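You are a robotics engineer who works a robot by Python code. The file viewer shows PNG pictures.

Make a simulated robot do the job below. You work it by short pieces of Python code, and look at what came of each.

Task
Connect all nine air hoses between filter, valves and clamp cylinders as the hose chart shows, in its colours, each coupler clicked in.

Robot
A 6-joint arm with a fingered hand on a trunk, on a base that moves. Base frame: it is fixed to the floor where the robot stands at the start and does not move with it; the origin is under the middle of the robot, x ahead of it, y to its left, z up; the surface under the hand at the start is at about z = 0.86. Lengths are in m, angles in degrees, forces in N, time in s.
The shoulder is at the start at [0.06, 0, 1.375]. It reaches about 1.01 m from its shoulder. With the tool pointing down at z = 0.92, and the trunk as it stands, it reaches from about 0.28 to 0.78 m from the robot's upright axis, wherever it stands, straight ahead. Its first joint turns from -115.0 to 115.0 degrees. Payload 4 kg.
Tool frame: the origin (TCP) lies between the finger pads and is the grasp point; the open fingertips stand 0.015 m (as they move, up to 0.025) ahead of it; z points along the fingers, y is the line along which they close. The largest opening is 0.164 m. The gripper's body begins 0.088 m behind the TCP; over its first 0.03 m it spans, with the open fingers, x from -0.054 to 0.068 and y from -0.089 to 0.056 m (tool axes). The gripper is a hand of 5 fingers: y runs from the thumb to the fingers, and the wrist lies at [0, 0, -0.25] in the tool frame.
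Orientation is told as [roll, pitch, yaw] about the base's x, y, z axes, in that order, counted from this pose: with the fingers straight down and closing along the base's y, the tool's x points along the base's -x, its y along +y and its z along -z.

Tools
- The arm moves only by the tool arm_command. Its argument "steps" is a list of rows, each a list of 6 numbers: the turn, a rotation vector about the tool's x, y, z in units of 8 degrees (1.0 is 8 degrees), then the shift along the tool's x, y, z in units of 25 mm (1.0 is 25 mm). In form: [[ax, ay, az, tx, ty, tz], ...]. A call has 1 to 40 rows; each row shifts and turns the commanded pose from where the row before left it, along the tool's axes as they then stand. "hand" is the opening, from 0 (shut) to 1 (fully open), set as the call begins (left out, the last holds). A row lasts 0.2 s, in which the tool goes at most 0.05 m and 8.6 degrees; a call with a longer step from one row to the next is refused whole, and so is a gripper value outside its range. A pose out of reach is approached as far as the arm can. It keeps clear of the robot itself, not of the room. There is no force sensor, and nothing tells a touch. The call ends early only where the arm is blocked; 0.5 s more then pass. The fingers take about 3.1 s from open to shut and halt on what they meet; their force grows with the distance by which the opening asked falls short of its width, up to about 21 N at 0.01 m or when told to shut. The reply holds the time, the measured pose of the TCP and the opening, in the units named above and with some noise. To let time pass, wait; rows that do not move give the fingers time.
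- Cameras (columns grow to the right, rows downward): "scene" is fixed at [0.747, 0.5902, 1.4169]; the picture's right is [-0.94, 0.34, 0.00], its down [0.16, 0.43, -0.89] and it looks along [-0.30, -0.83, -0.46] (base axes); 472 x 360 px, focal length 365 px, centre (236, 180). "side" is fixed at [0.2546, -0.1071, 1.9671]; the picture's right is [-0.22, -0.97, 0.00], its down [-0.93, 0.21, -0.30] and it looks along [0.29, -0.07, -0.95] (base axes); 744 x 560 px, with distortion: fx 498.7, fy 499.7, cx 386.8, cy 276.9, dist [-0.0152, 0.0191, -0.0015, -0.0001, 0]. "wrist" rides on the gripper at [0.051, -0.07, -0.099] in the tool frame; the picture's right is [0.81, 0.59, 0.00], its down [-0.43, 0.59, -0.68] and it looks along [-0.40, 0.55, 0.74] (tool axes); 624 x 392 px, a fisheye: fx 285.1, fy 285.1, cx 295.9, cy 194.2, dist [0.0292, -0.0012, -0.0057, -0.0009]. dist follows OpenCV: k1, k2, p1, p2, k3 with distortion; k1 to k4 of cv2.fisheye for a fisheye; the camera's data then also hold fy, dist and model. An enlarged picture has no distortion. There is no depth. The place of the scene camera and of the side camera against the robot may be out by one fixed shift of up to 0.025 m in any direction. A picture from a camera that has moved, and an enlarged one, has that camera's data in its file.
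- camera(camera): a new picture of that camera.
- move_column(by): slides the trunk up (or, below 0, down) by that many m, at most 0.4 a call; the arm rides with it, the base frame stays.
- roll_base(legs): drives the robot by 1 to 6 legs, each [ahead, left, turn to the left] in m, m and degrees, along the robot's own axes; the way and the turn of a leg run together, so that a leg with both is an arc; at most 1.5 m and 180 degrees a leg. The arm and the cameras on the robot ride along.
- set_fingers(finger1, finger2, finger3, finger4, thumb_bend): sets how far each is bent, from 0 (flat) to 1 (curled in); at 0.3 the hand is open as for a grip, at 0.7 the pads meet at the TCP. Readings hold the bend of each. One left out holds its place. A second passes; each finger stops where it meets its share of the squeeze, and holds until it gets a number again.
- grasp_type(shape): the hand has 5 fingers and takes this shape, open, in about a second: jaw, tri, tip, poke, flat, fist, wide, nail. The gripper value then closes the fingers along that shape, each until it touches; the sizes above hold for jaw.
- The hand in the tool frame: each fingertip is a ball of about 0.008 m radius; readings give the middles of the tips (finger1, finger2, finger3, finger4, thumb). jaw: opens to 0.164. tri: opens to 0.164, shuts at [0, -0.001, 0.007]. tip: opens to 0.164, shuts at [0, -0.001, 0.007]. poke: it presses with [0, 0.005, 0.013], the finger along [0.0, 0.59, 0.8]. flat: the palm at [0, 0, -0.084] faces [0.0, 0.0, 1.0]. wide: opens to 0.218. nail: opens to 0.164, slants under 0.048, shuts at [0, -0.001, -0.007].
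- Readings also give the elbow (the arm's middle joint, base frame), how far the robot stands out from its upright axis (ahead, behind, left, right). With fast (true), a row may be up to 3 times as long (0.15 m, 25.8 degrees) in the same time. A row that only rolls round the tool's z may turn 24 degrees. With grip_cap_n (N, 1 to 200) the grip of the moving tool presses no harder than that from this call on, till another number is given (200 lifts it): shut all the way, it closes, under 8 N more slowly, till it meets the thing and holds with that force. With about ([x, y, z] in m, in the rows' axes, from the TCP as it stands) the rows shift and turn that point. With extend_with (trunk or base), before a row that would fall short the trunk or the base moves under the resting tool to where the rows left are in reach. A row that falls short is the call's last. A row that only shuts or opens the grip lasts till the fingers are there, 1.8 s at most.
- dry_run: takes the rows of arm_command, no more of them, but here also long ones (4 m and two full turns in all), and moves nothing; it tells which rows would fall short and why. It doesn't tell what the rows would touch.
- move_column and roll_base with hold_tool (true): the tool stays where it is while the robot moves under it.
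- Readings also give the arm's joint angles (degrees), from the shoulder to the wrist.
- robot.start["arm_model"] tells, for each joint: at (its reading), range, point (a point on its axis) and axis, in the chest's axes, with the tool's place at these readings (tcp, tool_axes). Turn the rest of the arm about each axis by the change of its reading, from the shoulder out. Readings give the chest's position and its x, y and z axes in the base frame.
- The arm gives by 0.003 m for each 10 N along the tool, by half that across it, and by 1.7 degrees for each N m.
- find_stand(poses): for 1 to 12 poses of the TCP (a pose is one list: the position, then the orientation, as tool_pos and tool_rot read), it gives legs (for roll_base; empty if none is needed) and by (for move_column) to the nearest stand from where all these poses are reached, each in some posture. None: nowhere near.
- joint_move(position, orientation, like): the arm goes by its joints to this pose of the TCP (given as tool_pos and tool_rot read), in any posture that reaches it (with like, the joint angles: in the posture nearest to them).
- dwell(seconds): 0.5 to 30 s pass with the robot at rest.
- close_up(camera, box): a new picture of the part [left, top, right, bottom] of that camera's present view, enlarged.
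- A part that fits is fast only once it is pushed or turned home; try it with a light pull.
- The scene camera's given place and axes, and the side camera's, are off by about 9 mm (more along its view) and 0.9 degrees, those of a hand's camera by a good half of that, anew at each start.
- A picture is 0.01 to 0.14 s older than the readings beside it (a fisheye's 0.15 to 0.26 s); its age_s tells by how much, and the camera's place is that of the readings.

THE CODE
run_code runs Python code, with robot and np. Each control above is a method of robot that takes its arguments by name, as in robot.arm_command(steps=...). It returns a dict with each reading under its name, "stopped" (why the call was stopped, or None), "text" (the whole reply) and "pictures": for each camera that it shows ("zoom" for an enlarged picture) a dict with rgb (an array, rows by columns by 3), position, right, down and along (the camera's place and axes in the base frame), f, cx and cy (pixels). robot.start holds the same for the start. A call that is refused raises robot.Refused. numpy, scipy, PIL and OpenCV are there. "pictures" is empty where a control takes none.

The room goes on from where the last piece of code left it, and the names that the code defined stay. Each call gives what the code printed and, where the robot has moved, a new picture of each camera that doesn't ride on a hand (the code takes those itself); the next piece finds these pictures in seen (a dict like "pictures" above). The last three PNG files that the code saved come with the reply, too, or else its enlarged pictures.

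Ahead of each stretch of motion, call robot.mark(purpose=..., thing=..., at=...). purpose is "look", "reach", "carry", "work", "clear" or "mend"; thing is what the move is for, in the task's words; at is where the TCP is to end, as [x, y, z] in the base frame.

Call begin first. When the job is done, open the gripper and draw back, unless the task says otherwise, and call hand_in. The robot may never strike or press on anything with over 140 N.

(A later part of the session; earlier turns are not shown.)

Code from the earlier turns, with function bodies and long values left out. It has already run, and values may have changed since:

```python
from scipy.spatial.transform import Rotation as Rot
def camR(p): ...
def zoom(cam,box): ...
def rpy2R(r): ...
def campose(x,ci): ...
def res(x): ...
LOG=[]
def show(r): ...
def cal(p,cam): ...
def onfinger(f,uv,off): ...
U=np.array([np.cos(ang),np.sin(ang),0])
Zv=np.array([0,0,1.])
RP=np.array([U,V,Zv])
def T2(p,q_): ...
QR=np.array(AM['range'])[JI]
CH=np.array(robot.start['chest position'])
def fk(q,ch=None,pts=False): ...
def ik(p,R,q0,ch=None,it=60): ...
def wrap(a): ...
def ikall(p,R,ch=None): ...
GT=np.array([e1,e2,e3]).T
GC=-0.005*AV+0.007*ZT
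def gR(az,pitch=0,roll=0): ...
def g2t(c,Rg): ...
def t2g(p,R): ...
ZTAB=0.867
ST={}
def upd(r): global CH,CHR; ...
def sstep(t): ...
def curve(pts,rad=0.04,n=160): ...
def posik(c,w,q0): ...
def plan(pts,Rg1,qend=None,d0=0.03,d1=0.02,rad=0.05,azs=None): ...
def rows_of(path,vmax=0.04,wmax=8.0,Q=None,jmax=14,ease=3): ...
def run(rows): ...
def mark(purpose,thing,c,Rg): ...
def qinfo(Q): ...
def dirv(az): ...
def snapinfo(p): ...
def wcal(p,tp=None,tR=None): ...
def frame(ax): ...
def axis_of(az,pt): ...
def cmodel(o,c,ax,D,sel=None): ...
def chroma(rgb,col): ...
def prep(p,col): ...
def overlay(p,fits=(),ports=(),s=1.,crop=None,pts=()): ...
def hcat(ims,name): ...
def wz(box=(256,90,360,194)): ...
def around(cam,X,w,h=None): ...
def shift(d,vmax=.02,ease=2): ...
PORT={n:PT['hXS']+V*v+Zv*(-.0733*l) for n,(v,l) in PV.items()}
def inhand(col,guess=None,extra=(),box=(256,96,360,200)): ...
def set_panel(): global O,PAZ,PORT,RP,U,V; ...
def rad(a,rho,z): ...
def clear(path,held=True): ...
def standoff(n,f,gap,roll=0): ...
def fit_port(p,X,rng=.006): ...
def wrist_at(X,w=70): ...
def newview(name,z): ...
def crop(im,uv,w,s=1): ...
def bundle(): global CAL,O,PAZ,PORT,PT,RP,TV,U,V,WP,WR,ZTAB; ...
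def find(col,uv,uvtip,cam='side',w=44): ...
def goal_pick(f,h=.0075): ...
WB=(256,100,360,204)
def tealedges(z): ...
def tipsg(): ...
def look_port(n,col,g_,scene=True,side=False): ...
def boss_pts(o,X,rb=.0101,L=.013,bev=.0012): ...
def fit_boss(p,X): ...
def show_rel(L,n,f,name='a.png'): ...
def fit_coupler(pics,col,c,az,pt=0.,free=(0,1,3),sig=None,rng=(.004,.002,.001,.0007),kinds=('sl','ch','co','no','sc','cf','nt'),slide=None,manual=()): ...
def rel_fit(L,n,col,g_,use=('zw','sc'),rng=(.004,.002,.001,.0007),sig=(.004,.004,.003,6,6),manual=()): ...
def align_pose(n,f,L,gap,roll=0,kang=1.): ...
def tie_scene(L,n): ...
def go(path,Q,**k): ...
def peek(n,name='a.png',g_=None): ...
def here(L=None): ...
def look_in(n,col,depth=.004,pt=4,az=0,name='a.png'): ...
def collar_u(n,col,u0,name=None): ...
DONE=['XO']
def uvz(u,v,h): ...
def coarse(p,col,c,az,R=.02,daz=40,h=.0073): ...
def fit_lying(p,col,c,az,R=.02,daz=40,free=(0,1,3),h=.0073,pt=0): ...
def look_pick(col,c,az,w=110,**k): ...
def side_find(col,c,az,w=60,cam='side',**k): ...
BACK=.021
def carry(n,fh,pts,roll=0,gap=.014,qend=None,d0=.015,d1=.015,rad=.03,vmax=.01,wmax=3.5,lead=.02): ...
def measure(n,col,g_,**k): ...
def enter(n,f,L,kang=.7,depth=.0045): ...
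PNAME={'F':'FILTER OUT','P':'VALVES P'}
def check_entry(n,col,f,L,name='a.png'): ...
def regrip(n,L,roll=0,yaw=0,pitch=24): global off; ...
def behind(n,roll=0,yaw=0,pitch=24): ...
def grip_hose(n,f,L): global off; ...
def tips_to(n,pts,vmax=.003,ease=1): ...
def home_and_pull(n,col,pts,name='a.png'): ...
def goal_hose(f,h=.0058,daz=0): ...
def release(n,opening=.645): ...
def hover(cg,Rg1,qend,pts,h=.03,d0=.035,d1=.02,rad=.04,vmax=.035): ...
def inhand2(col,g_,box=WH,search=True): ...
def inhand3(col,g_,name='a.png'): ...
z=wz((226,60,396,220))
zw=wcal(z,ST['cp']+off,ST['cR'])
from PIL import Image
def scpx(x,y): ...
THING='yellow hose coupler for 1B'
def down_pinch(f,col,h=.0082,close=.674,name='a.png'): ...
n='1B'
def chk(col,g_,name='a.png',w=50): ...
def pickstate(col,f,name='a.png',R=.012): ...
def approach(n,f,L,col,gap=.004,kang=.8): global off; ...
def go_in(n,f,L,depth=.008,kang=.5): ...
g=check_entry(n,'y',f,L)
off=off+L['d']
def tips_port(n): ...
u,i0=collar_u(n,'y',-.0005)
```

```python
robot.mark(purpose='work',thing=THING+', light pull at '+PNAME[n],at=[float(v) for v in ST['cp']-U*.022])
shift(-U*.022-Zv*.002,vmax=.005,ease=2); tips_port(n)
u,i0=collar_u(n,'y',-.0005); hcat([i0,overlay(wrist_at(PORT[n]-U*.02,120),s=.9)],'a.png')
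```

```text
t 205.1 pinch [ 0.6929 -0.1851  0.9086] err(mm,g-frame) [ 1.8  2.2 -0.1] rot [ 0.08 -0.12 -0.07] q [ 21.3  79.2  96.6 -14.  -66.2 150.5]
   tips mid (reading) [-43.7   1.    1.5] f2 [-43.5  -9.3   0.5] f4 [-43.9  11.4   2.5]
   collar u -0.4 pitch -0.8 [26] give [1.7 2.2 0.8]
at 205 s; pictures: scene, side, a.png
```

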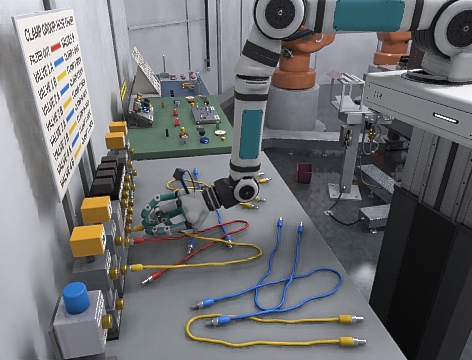

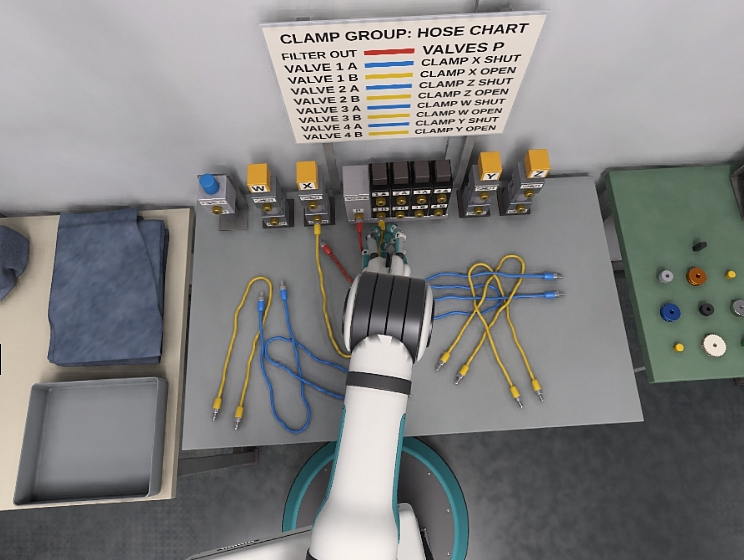

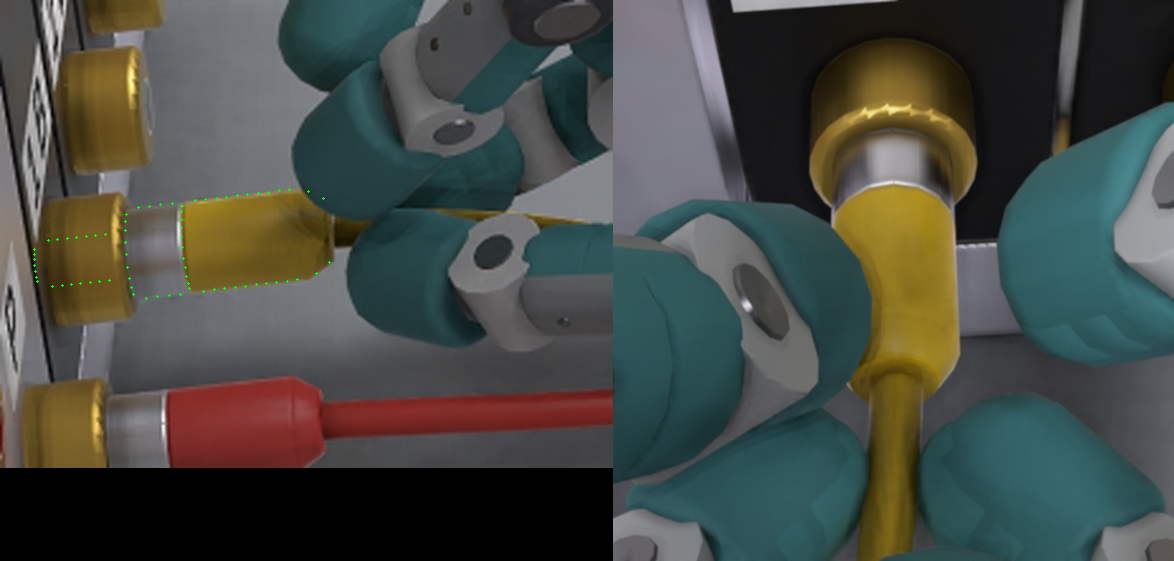

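```python
DONE.append('1B')
z1=zoom('side',[420,240,580,360]); z2=zoom('scene',[155,160,285,225]); z3=zoom('side',[190,265,350,440])
Image.fromarray(z1['rgb']).resize((1300,int(1300*z1['rgb'].shape[0]/z1['rgb'].shape[1])),Image.BICUBIC).save('a.png')
Image.fromarray(z2['rgb']).resize((1200,int(1200*z2['rgb'].shape[0]/z2['rgb'].shape[1])),Image.BICUBIC).save('b.png')
Image.fromarray(z3['rgb']).resize((900,int(900*z3['rgb'].shape[0]/z3['rgb'].shape[1])),Image.BICUBIC).save('c.png')
FS={}
for nm,uv,tip in [('y26',(444,357),(437,371)),('y27',(462,370),(456,384)),('y29',(514,393),(520,408)),('y28',(536,386),(541,402)),('y30',(217,403),(214,421)),('y31',(240,412),(237,430))]:
    f_,im=find('y',uv,tip); FS[nm]=f_; print('   ',nm,ikall(*g2t(*goal_pick(f_))))
print(CH,QR)
```

```text
y collar front [ 0.3822 -0.2464  0.8683] uv [-0.342 -0.261] az 132.2 [53] 0.89
    y26 [(array([ 41.,  86.,  61.,   5.,  81., -32.]), False), (array([  41.,   86.,   61., -175.,  -81.,  148.]), False)]
y collar front [ 0.3447 -0.2798  0.8683] uv [-0.373 -0.3  ] az 134.0 [55] 0.97
    y27 [(array([ 45.,  85.,  62.,   1.,  81., -36.]), True), (array([  45.,   85.,   62., -179.,  -81.,  144.]), False)]
y collar front [ 0.2686 -0.3932  0.8683] uv [-0.43  -0.425] az -171.0 [61] 1.0
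    y29 [(array([ 41.,  79.,  78., -39.,  64., -55.]), True), (array([ 41.,  79.,  78., 141., -64., 125.]), True)]
y collar front [ 0.2719 -0.4416  0.8683] uv [-0.418 -0.472] az 185.1 [54] 1.0
    y28 [(array([ 45.,  84.,  65., -38.,  70., -61.]), True), (array([ 45.,  84.,  65., 142., -70., 119.]), True)]
y collar front [0.3907 0.2527 0.8683] uv [-0.416  0.232] az 158.8 [59] 1.0
    y30 [(array([-19.,  80.,  77.,  31.,  67., -20.]), True), (array([ -19.,   80.,   77., -149.,  -67.,  160.]), True)]
y collar front [0.3616 0.2085 0.8683] uv [-0.438  0.184] az 160.2 [64] 1.0
    y31 [(array([-15.,  77.,  85.,  29.,  63., -25.]), True), (array([ -15.,   77.,   85., -151.,  -63.,  155.]), True)]
[0.0034 0.0003 1.3736] [[-112.  112.]
 [ -18.  155.]
 [   2.  147.]
 [-164.  164.]
 [ -81.   81.]
 [-172.  172.]]
at 205 s; pictures: a.png, b.png, c.png
```

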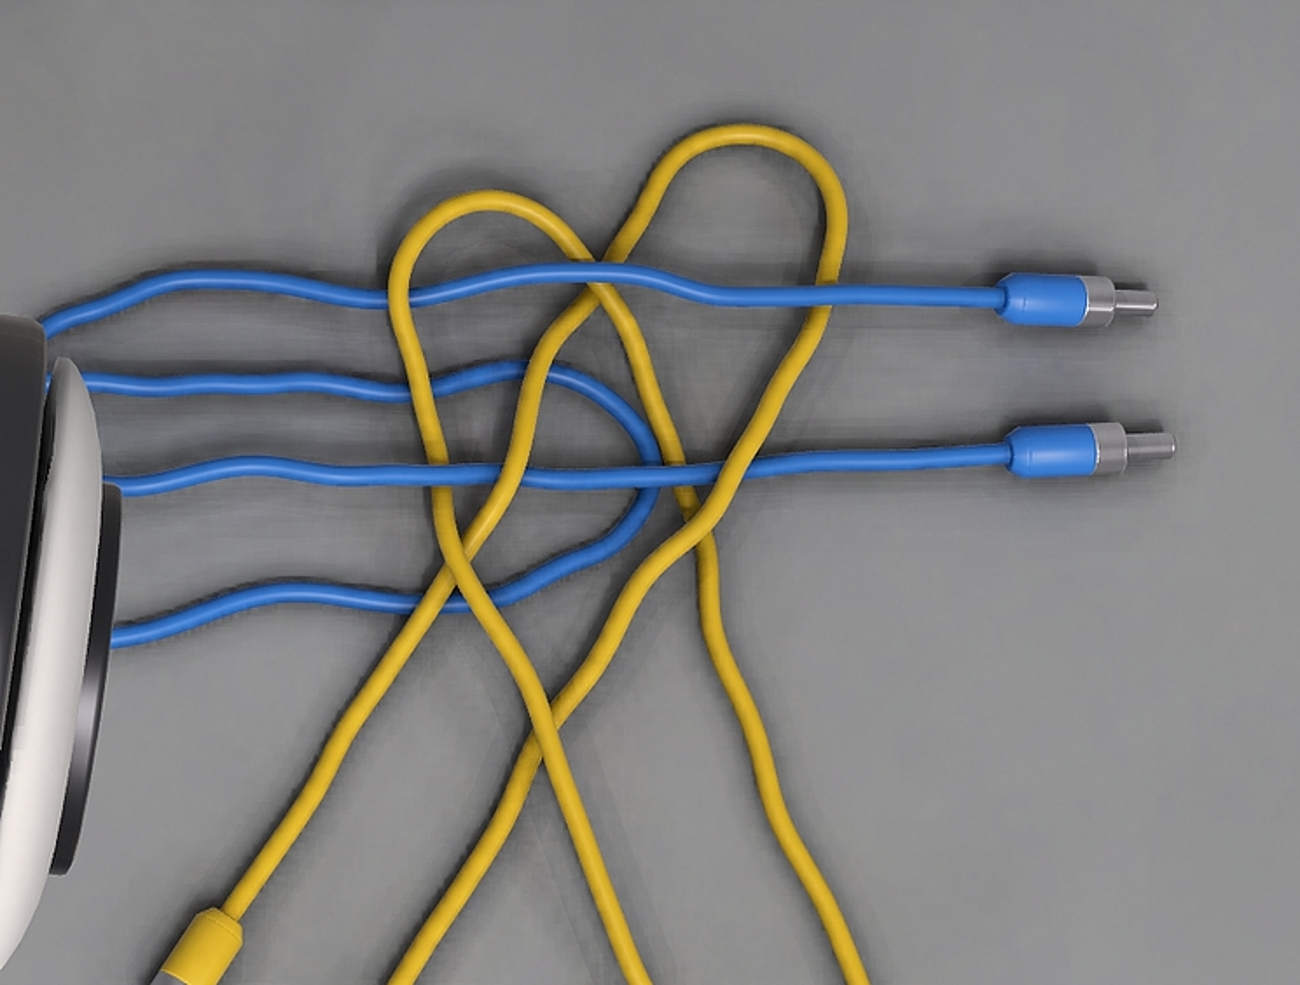

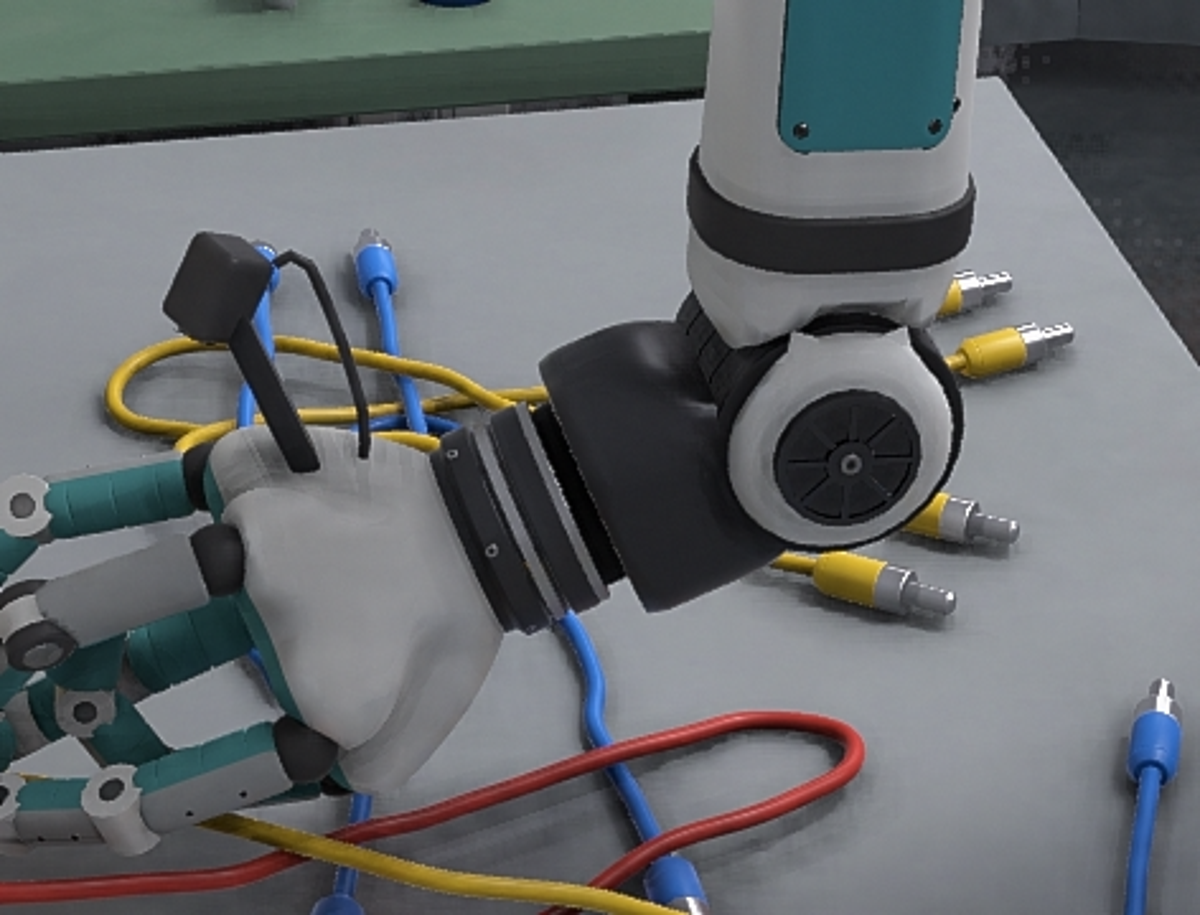

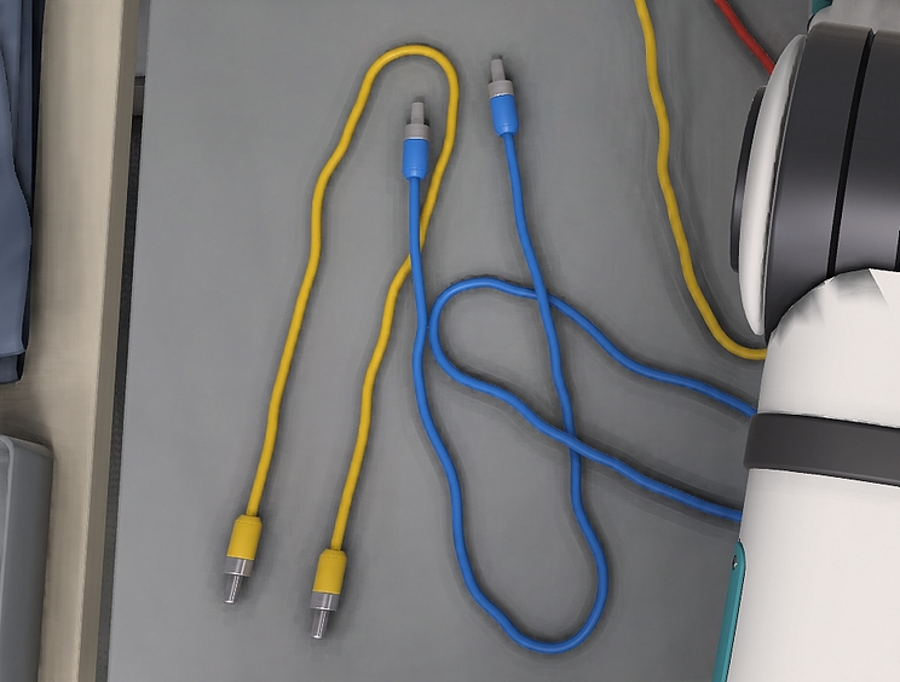

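```python
f29=FS['y29']; cg,Rg1=goal_pick(f29,h=.0087)
cc,Rg=t2g(ST['cp'],ST['cR'])
pts=[cc+Zv*.05-U*.015,uvz(-.22,-.25,.16),uvz(-.37,-.39,.13)]
path,Q=plan(pts+[cg-off+Zv*.07,cg-off+Zv*.028],Rg1,qend=np.array([41,79,78,-39,64,-55.]),d0=.04,d1=.025,rad=.06); qinfo(Q); clear(path,False)
print(len(rows_of(path,Q=Q,vmax=.04,wmax=8)))
for nm in ('2B','3B','4B','YO','ZO'):
    for ro in (0,8,15):
        a=ikall(*g2t(PORT[nm]-U*.03,gR(PAZ,0,ro))); b=ikall(*g2t(PORT[nm]-U*.04,gR(PAZ,0,ro)@gR(0,22)))
        print(nm,ro,a[0],'| push',b[0])
```

```text
q min [ 22.  38.  82. -39. -68. -56.] max [ 41.  79. 127. -14.  65. 150.] end [ 41.  75.  82. -39.  65. -56.] ok True
max u (mm) [ -27.  -49.  -84. -122. -164. -201. -230. -230. -206. -190. -183.] worst -27
min h (mm) [ 29.  77. 102. 115. 130. 133. 131. 124. 109.  77.  27.] worst 27
nose pitch [22, 20, 9, -8, -30, -52, -59, -42, -21, -5, 0]
35
2B 0 (array([ 24.,  70.,  94., 159.,  32., -28.]), True) | push (array([ 26.,  80.,  94., 163.,  64., -34.]), True)
2B 8 (array([ 27.,  70.,  92., 146.,  33., -12.]), True) | push (array([ 28.,  80.,  93., 158.,  64., -25.]), True)
2B 15 (array([ 29.,  71.,  91., 135.,  35.,   1.]), True) | push (array([ 29.,  80.,  92., 154.,  64., -17.]), True)
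3B 0 (array([ 29.,  70.,  91., 151.,  31., -24.]), True) | push (array([ 32.,  80.,  92., 156.,  62., -32.]), True)
3B 8 (array([ 32.,  71.,  89., 137.,  33.,  -8.]), True) | push (array([ 33.,  81.,  90., 152.,  62., -23.]), True)
3B 15 (array([ 34.,  72.,  87., 127.,  35.,   5.]), True) | push (array([ 34.,  81.,  89., 148.,  62., -15.]), True)
4B 0 (array([ 34.,  72.,  88., 143.,  30., -19.]), True) | push (array([ 37.,  81.,  88., 150.,  60., -30.]), True)
4B 8 (array([ 36.,  73.,  85., 128.,  32.,  -2.]), True) | push (array([ 38.,  81.,  87., 146.,  60., -20.]), True)
4B 15 (array([ 38.,  74.,  83., 118.,  35.,  11.]), True) | push (array([ 39.,  82.,  85., 141.,  61., -12.]), True)
YO 0 (array([ 42.,  75.,  77., 122.,  28.,  -4.]), True) | push (array([ 46.,  84.,  78., 137.,  56., -23.]), True)
YO 8 (array([ 44.,  77.,  74., 108.,  32.,  13.]), True) | push (array([ 47.,  85.,  76., 132.,  56., -12.]), True)
YO 15 (array([46., 79., 70., 98., 36., 26.]), True) | push (array([ 48.,  86.,  74., 128.,  57.,  -3.]), True)
ZO 0 (array([50., 82., 60., 95., 29., 18.]), True) | push (array([ 54.,  90.,  61., 122.,  51., -10.]), True)
ZO 8 (array([52., 85., 54., 84., 35., 34.]), True) | push (array([ 55.,  91.,  57., 117.,  52.,   2.]), True)
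ZO 15 (array([53., 89., 48., 77., 41., 46.]), True) | push (array([ 56.,  93.,  54., 113.,  53.,  12.]), True)
at 205 s; pictures: none, as the robot has not moved
```

```python
cc=t2g(ST['cp'],ST['cR'])[0]; mark('clear',THING+' at '+PNAME[n],cc-U*.015+Zv*.05,Rg); upd(robot.set_fingers(finger2=.632,finger4=.642))
THING='yellow hose coupler for 2B'; n='2B'
mark('reach',THING,cg,Rg1); r=go(path,Q,vmax=.04,wmax=8); tipsg()
f=pickstate('y',f29,R=.012)
```

```text
t 213.8 pinch [ 0.2901 -0.3889  0.8961] err(mm,g-frame) [-2.1 -1.5 -1.4] rot [-0.22  0.23 -0.01] q [ 41.   75.   81.4 -38.7  64.8 -56. ]
  f2 [ -0.9 -21.   -1.9] f4 [-0.7 19.1 -0.3] [0.6, 0.63, 1.0, 0.64, 0.64]
y collar front uv [-0.4275 -0.4261] h 7.3 az -171.2 pt 0.0 [39] 0.98 score 11.7
pinch goal in hand frame [ -1.6   2.1 -28.7] daz -0.3
at 214 s; pictures: scene, side, a.png
```

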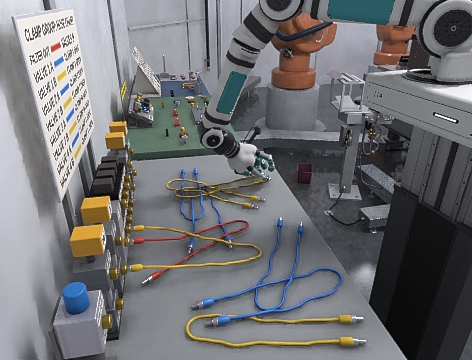

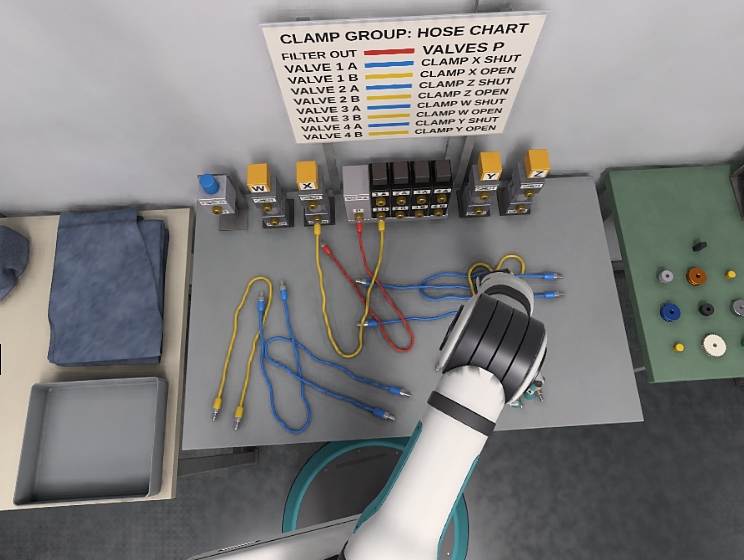

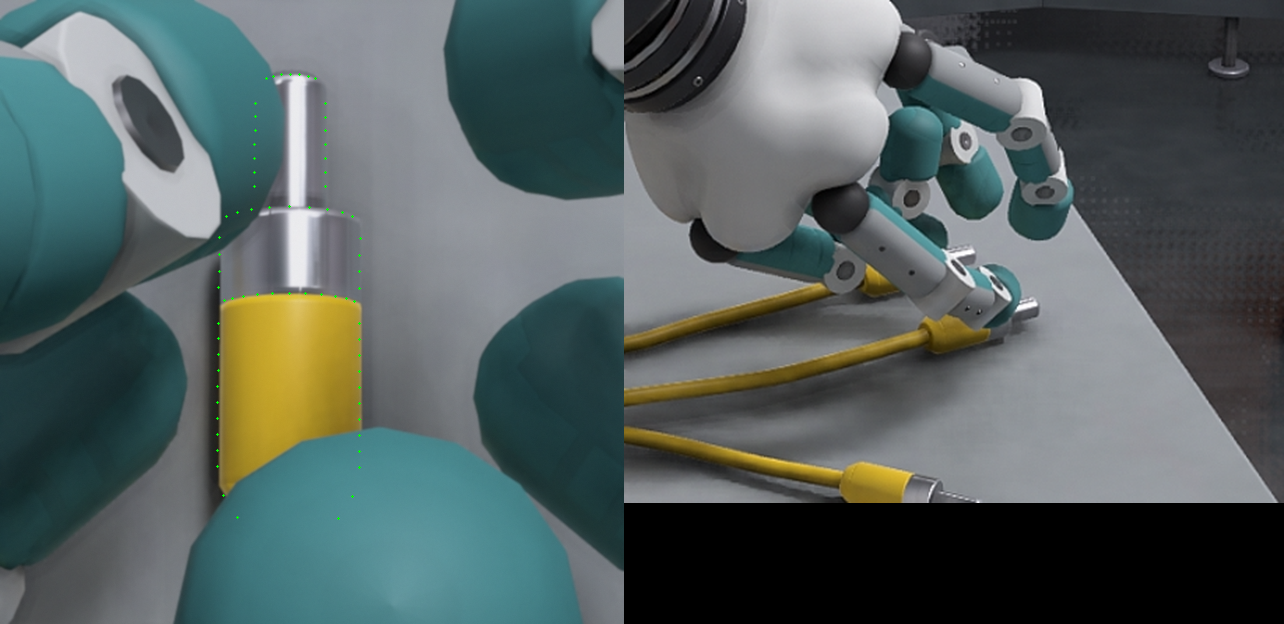

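```python
def down_pinch(f,col,h=.0089,close=.686,name='a.png',Rg1=None):
    cg,Rg_=goal_pick(f,h=h); Rg1=Rg_ if Rg1 is None else Rg1
    path,Q=plan([cg-off+Zv*.012,cg-off],Rg1,d0=0,d1=.008,rad=.004); r=go(path,Q,vmax=.008,wmax=4); tipsg()
    upd(robot.set_fingers(finger2=close,finger4=close))
    a=Rg1.T@dirv(f['az'])
    return chk(col,dict(c=a*BACK-Zv*.001,az=np.degrees(np.arctan2(a[1],a[0])),pt=np.degrees(np.arcsin(a[2]))),name)
fh=down_pinch(f,'y')
```

```text
t 215.5 pinch [ 0.2911 -0.3912  0.8693] err(mm,g-frame) [-1.1 -1.1 -0.4] rot [-0.22  0.23 -0.43] q [ 41.2  79.4  77.  -38.4  65.  -55.9]
  f2 [ -1.3 -21.7  -0. ] f4 [-0.7 19.1 -0.3] [0.6, 0.63, 1.0, 0.64, 0.64]
in hand: collar front [22.2 -4.6 -1.1] yaw -6.4 pitch -2.6 sd [0.23 0.06 0.59 0.2  0.77] [48] 0.91
  f2 [ -1.5 -16.8   0.6] f4 [ 0.6 12.2  0.7] [0.6, 0.66, 1.0, 0.67, 0.64]
at 217 s; pictures: scene, side, a.png
```

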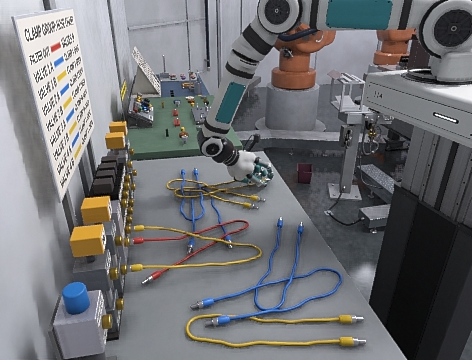

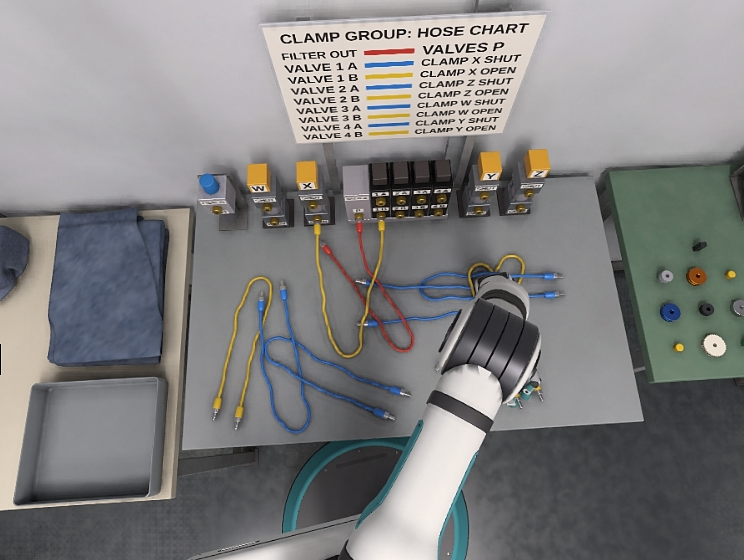

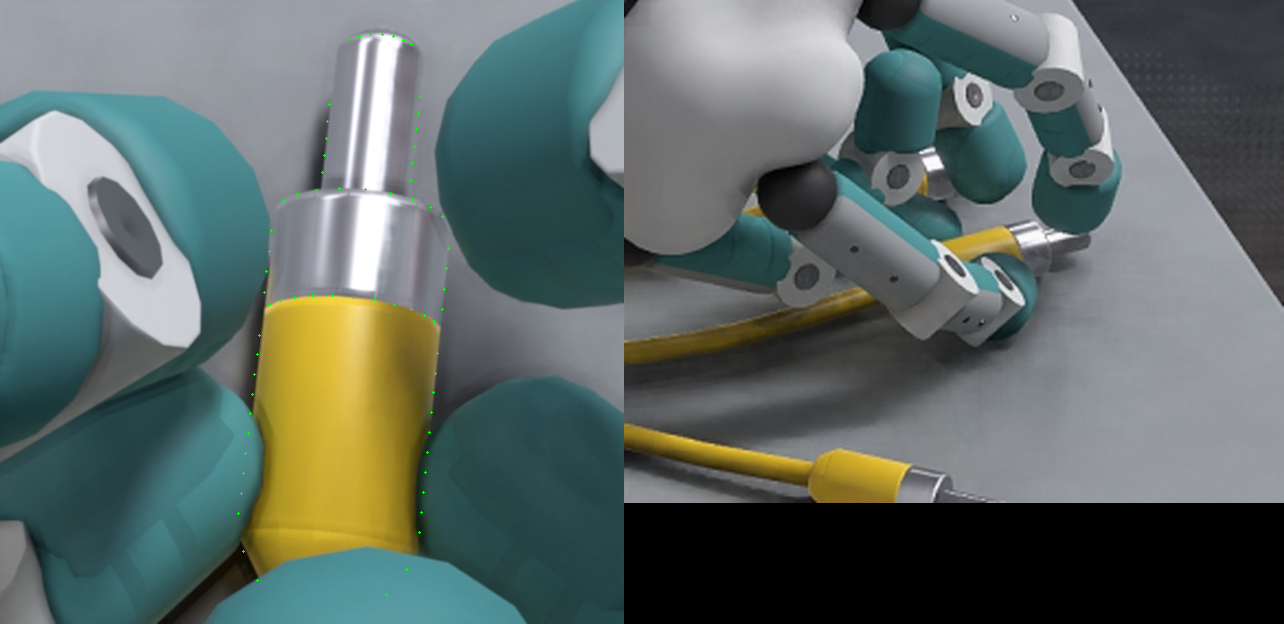

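```python
def lift(n,fh,col,h=.025,roll=8,d=None):
    c1,Rg1=standoff(n,fh,.014,roll); mark('carry',THING,c1,Rg1)
    cc,Rg=t2g(ST['cp'],ST['cR']); path,Q=plan([cc+Zv*h*.5,cc+Zv*h+(np.zeros(3) if d is None else d)],Rg,rad=.008); go(path,Q,vmax=.005,ease=2); return chk(col,fh)
fh=lift(n,fh,'y')
```

```text
t 219.0 pinch [ 0.2902 -0.3921  0.8926] err(mm,g-frame) [-0.1 -0.3 -2.1] rot [-0.31  0.19 -0.23] q [ 41.2  75.6  80.4 -38.4  65.2 -56.2]
in hand: collar front [ 26.6  -4.1 -22.6] yaw -5.9 pitch -3.6 sd [0.51 0.15 2.21 0.46 8.14] [8] 0.85
  f2 [ -3.6 -12.4  -1.2] f4 [ 0.6 12.2  0.7] [0.6, 0.67, 1.0, 0.68, 0.64]
at 219 s; pictures: scene, side, a.png
```

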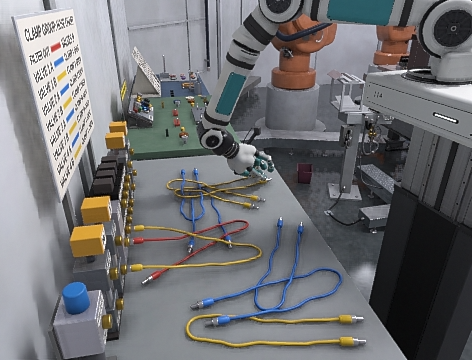

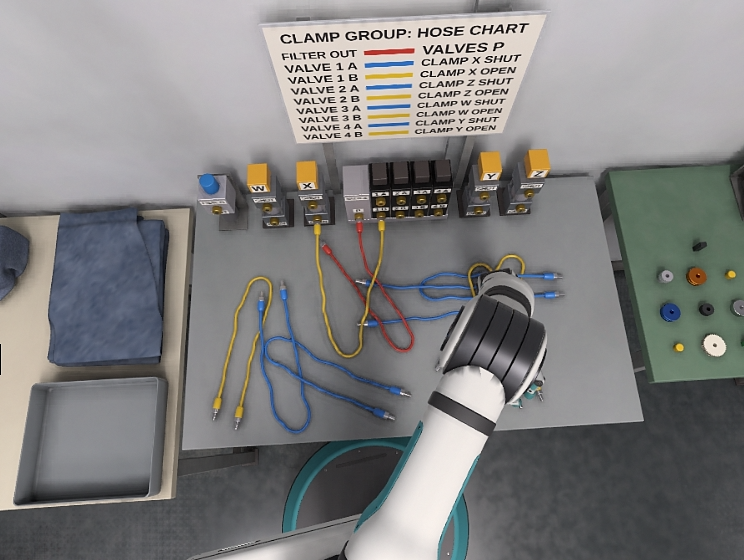

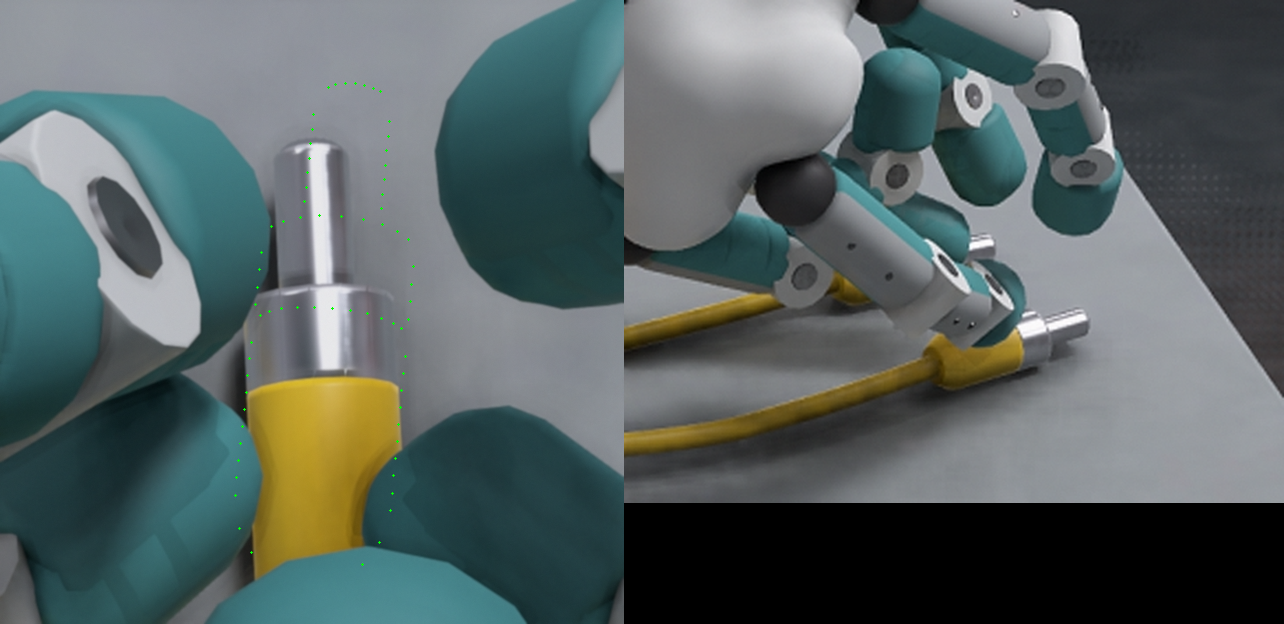

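```python
P=[]
for i in range(6):
    r=robot.camera(camera='wrist'); P.append(r['tool_pos']); print(r['clock'],r['tool_pos'],r['tool_rot'],r['joint angles'],r['chest position'])
print(np.mean(P,0)-ST['cp'])
f,im=look_pick('y',f['c'],f['az'],R=.012,daz=15); 
z=wrist_at(f['c']-dirv(f['az'])*.012,110); zw=wcal(z,ST['cp']+off,ST['cR'])
g=fit_coupler([zw],'y',f['c'],f['az'],0,free=(0,1,2,3),sig=(.004,.004,.01,6,6)); print('free height',(g['c'][2]-ZTAB)*1000,g['sd'],g['n'])
```

```text
Traceback (most recent call last):
  File "code107", line 3, in <module>
    r=robot.camera(camera='wrist'); P.append(r['tool_pos']); print(r['clock'],r['tool_pos'],r['tool_rot'],r['joint angles'],r['chest position'])
                                             ~^^^^^^^^^^^^
KeyError: 'tool_pos'
at 219 s; pictures: none, as the robot has not moved
```

```python
print({k:v for k,v in r.items() if k!='pictures'}); 
P=[robot.camera(camera='wrist')['pictures']['wrist']['position'] for i in range(5)]; print(np.round(P,4))
f,im=look_pick('y',f['c'],f['az'],R=.012,daz=15)
for i in range(3):
    z=wrist_at(f['c']-dirv(f['az'])*.012,110); zw=wcal(z,ST['cp']+off,ST['cR'])
    g=fit_coupler([zw],'y',f['c'],f['az'],0,free=(0,1,2,3),sig=(.004,.004,.01,6,6)); print('free height',(g['c'][2]-ZTAB)*1000,g['sd'],g['n'])
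print(np.round(z['position'],4), np.round(wcal(z,ST['cp'],ST['cR'])['position'],4))
```

```text
{'stopped': None, 'text': 'taken', 'taken': ''}
[[ 0.3069 -0.3901  1.0306]
 [ 0.3069 -0.3901  1.0306]
 [ 0.3069 -0.3901  1.0306]
 [ 0.3069 -0.3901  1.0306]
 [ 0.3069 -0.3901  1.0306]]
y collar front uv [-0.4289 -0.4244] h 7.3 az -168.8 pt 0.0 [41] 0.89 score 10.7
free height 8.408387916921223 [0.2343 0.0608 0.9922 0.1925] [41]
free height 9.64774200427354 [0.1855 0.0506 0.7765 0.1727] [41]
free height 9.353550385184262 [0.2123 0.0535 0.8975 0.1775] [42]
[ 0.3069 -0.3901  1.0306] [ 0.3102 -0.3953  1.0269]
at 219 s; pictures: 513_zoom.png, 514_zoom.png, 515_zoom.png
```

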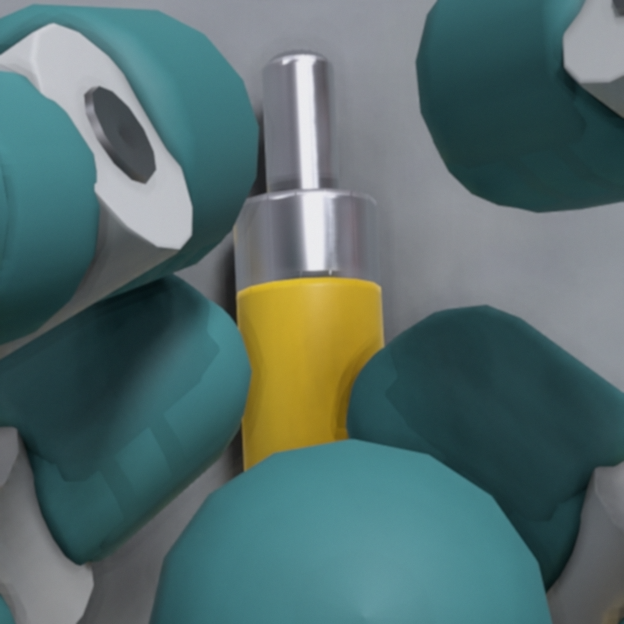

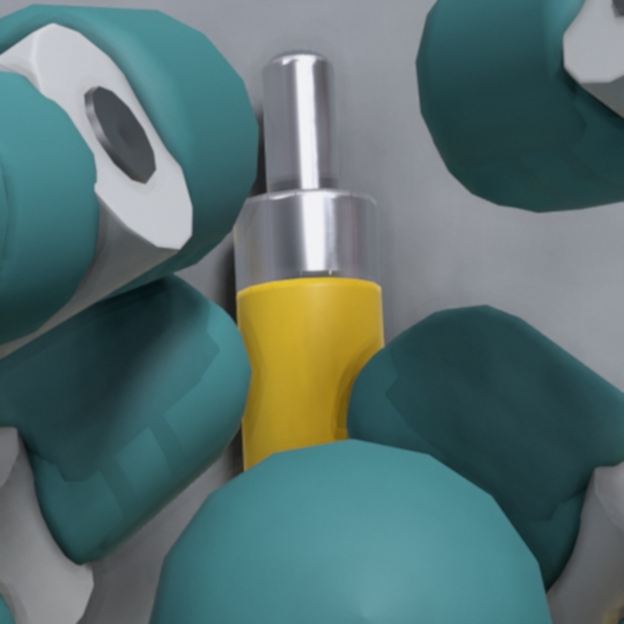

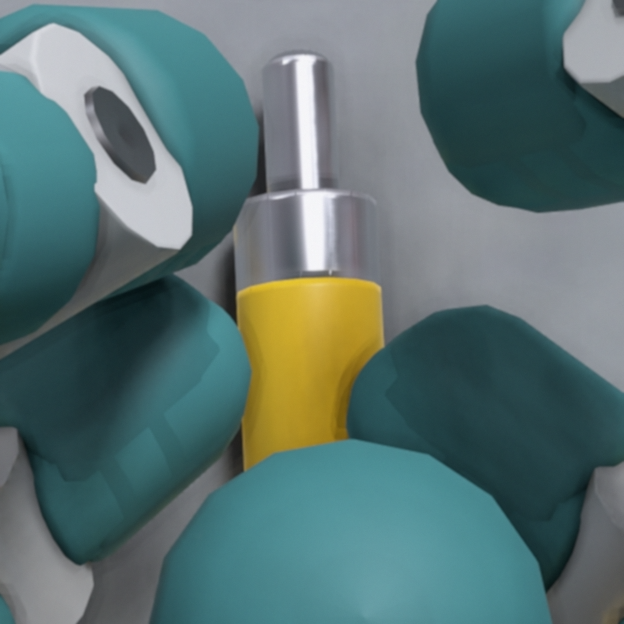

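```python
off[2]=-.0013
f,im=look_pick('y',f['c'],f['az'],R=.008,daz=10)
cg,Rg1=goal_pick(f,h=.0090); mark('mend',THING,cg,Rg1)
upd(robot.set_fingers(finger2=.642,finger4=.642)); tipsg()
def gap(): return np.linalg.norm(ST['tips'][1]-ST['tips'][3])*1000
fh=down_pinch(f,'y',h=.0090,close=.694); print('gap',gap())
```

```text
y collar front uv [-0.4285 -0.4243] h 7.3 az -168.8 pt 0.0 [44] 0.91 score 10.3
  f2 [ -1.6 -18.8   0.1] f4 [-0.2 19.5 -0.2] [0.6, 0.64, 1.0, 0.64, 0.64]
t 221.3 pinch [ 0.2901 -0.3896  0.8687] err(mm,g-frame) [-0.7  0.2 -2.6] rot [-0.25  0.52 -0.05] q [ 40.5  78.4  79.5 -40.4  63.1 -55.5]
  f2 [ -1.6 -18.8   0.1] f4 [-2.2 19.1 -0.5] [0.6, 0.64, 1.0, 0.64, 0.64]
in hand: collar front [ 2.8  1.7 26.7] yaw 11.5 pitch -69.4 sd [1.15 0.2  3.91 3.44 0.71] [16] 0.86
  f2 [  2.3 -12.6   0.2] f4 [ 3.5 13.3 -0.9] [0.6, 0.66, 1.0, 0.65, 0.64]
gap 25.892276840787872
at 223 s; pictures: scene, side, a.png
```

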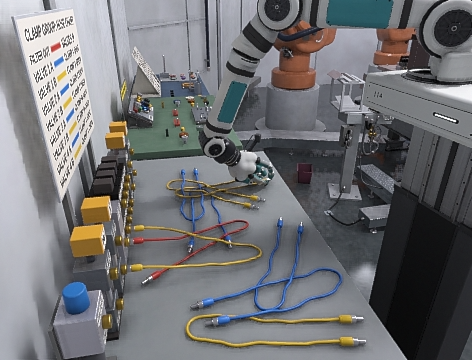

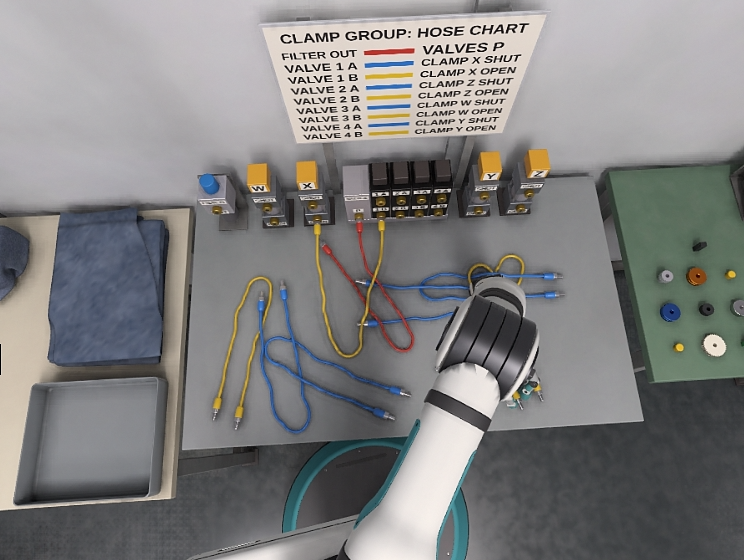

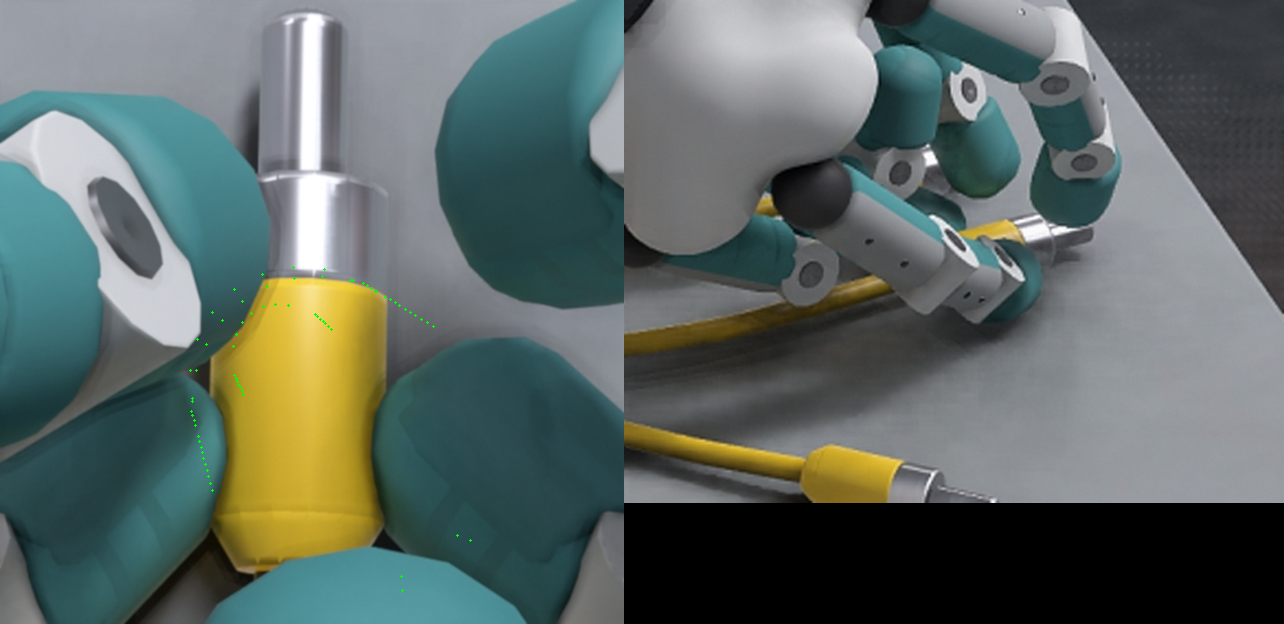

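```python
def inhand_ms(col,g_,box=WB):
    z_=wz(box); zw=wcal(z_,ST['cp']+off,ST['cR']); cc,Rg=t2g(ST['cp']+off,ST['cR'])
    q=dict(zw); q['position']=Rg.T@(np.array(zw['position'])-cc); q['right'],q['down'],q['along']=camR(zw)@Rg
    best=None
    for dx,da,dy in [(0,0,0),(.003,0,0),(-.003,0,0),(0,-7,-.002),(0,7,.002),(.003,-7,-.002),(.003,7,.002),(.006,0,0)]:
        try: f=fit_coupler([q],col,g_['c']+np.array([dx,dy,0]),g_['az']+da,g_['pt'],free=(0,1,2,3,4),sig=[.006,.006,.003,8,5])
        except Exception: continue
        s=f['n'][0]*f['inl']-(abs(f['pt']-g_['pt'])>12)*50
        if best is None or s>best[0]: best=(s,f)
        if s>44: break
    f=best[1]; ax=axis_of(f['az'],f['pt']); t=(ST['tips']-GC)@GT; m=(t[1]+t[3])/2; k=(f['c']-m)@ax; o=m-(f['c']-ax*k)
    print('in hand: collar',np.round(f['c']*1000,1),'yaw %.1f pitch %.1f'%(f['az'],f['pt']),f['n'],round(f['inl'],2),'| tips %.1f behind collar, %.1f above axis, gap %.1f'%(k*1000,o[2]*1000,gap())); return f,q
def chk(col,g_,name='a.png',w=50):
    fh,q=inhand_ms(col,g_); cc,_=t2g(ST['cp']+off,ST['cR']); tipsg()
    hcat([overlay(q,[fh],s=.8),overlay(around('scene',cc,w),s=1.2)],name); return fh
def plan_turn(pts,Rg1,turn,d0=.02,d1=.02,rad=.05,dip=0,dip_at=.3,dip_w=.3,prof=None):
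    """level turn: turn=+1 anticlockwise, -1 clockwise, 0 the short way"""
    c0,Rg0=t2g(ST['cp'],ST['cR']); C,s=curve([c0]+list(pts),rad); L=s[-1]
    x=np.clip((s-d0)/max(L-d0-d1,1e-6),0,1); b=.35*sstep(x)+.65*x
    if prof is not None: b=np.interp(x,*prof); b=np.convolve(np.r_[[b[0]]*7,b,[b[-1]]*7],np.ones(15)/15,'valid'); b[0]=0; b[-1]=1
    a0=np.arctan2(Rg0[1,0],Rg0[0,0]); a1=np.arctan2(Rg1[1,0],Rg1[0,0]); da=(a1-a0+np.pi)%(2*np.pi)-np.pi
    if turn*da<0: da+=turn*2*np.pi
    Rz=lambda a:Rot.from_rotvec(Zv*a).as_matrix(); A0=Rz(-a0)@Rg0; A1=Rz(-a1)@Rg1; rv=Rot.from_matrix(A1@A0.T).as_rotvec()
    out=[];Q=[];q=ST['q'].copy()
    for c,t in zip(C,b):
        dp=dip*max(0,np.cos(np.clip((t-dip_at)/dip_w,-1,1)*np.pi/2))**2*min(1,t/.05,(1-t)/.05)
        R=Rz(a0+da*t)@gR(0,-dp)@Rot.from_rotvec(rv*t).as_matrix()@A0@GT.T; q,e=ik(c-R@GC,R,q); out.append((c-R@GC,R)); Q.append(q)
    print('turn %.0f length %.2f'%(np.degrees(da),L)); return out,np.array(Q)
fh=chk('y',dict(c=np.array([.024,0,-.001]),az=0,pt=0))
c1,Rg1=standoff(n,fh,.012,8); cc,Rg=t2g(ST['cp'],ST['cR'])
pts=[cc+Zv*.05,uvz(-.385,-.30,.085),uvz(-.27,-.185,.085),uvz(-.12,-.19,.06),c1-U*.02,c1]
path,Q=plan_turn(pts,Rg1,-1,d0=.02,d1=.06); qinfo(Q); clear(path); print(len(rows_of(path,Q=Q,vmax=.025,wmax=7.5)))
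print(np.round(Q[::16]))
```

```text
in hand: collar [24.4  0.7 -2.7] yaw -0.3 pitch -2.0 [38] 0.91 | tips 21.5 behind collar, 1.5 above axis, gap 25.9
  f2 [  2.3 -12.6   0.2] f4 [ 3.5 13.3 -0.9] [0.6, 0.66, 1.0, 0.65, 0.64]
turn -201 length 0.54
q min [ 28.  63.  78. -41.  39. -56.] max [ 50.  78. 111. 150.  79. -11.] end [ 28.  70.  97. 148.  39. -16.] ok True
max u (mm) [-184. -173. -160. -169. -196. -241. -215. -168. -119.  -65.  -11.] worst -11
min h (mm) [ 1. 46. 64. 72. 74. 73. 71. 63. 53. 44. 36.] worst 1
nose pitch [0, 0, 0, 1, 1, 1, 1, 2, 2, 2, 2]
32
[[ 41.  78.  79. -41.  63. -55.]
 [ 41.  73.  81. -32.  69. -54.]
 [ 42.  72.  78. -17.  76. -45.]
 [ 44.  72.  78.  -1.  79. -34.]
 [ 48.  70.  81.  17.  76. -21.]
 [ 50.  67.  91.  37.  66. -13.]
 [ 49.  64. 102.  64.  55. -12.]
 [ 45.  63. 109.  96.  49. -17.]
 [ 37.  64. 111. 128.  47. -21.]
 [ 29.  66. 106. 150.  44. -21.]]
at 223 s; pictures: a.png
```

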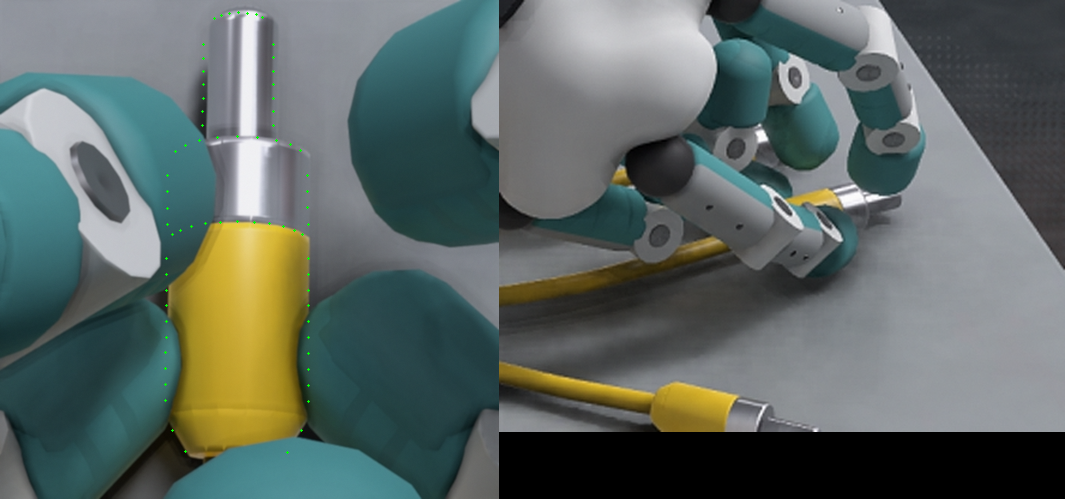

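```python
def lift_ok(n,fh,col,roll=8,h=.02):
    c1,Rg1=standoff(n,fh,.012,roll); mark('carry',THING,c1,Rg1)
    cc,Rg=t2g(ST['cp'],ST['cR']); path,Q=plan([cc+Zv*h],Rg); go(path,Q,vmax=.007,ease=2); f=chk(col,fh,'b.png')
    return f,(gap()>24.5 and f['c'][2]>-.008 and f['n'][0]>25)
fh,ok=lift_ok(n,fh,'y')
if ok:
    c1,Rg1=standoff(n,fh,.012,8); cc,Rg=t2g(ST['cp'],ST['cR'])
    pts=[cc+Zv*.035,uvz(-.385,-.30,.085),uvz(-.27,-.185,.085),uvz(-.12,-.19,.06),c1-U*.02,c1]
    path,Q=plan_turn(pts,Rg1,-1,d0=.005,d1=.06,dip=3,dip_at=.25); qinfo(Q)
    go(path,Q,vmax=.025,wmax=7.5); tipsg(); off[:]=[.001,.001,0]
    f,L=measure(n,'y',fh)
```

```text
t 223.6 pinch [ 0.2895 -0.3881  0.8894] err(mm,g-frame) [-0.5 -1.4 -1.9] rot [-0.21  0.44 -0.1 ] q [ 40.5  75.2  82.3 -40.3  63.3 -55.7]
in hand: collar [22.8 -1.5 -4.7] yaw 0.7 pitch -1.9 [48] 0.89 | tips 21.6 behind collar, 2.6 above axis, gap 26.9
  f2 [  1.9 -14.6  -1.8] f4 [ 0.8 12.3 -0.8] [0.6, 0.65, 1.0, 0.67, 0.64]
turn -202 length 0.52
q min [ 27.  63.  81. -41.  38. -56.] max [ 50.  75. 111. 152.  75. -11.] end [ 27.  69.  97. 150.  38. -17.] ok True
t 230.5 pinch [ 0.6836 -0.2273  0.9121] err(mm,g-frame) [ 2.   1.  -0.9] rot [0.17 0.03 0.05] q [ 26.8  68.9  97.1 150.1  37.9 -16.4]
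  f2 [  1.5 -16.4  -0.7] f4 [ 0.4 10.7 -1.3] [0.6, 0.65, 1.0, 0.67, 0.64]
scene tie [-0.5 -0.   0.1] 15 0.09
cam shift [-0.1 -0.5 -0.1] slide 1.9 | tip u,v,z [-11.3   2.8   5.9] yaw 3.0 pitch 10.4 sd [0.06 0.04 0.06 0.25 0.36 0.73] [40, 22] 0.96 | in hand [23.2  0.3 -1.6] 5.1 8.0
at 230 s; pictures: scene, side, b.png, a.png
```

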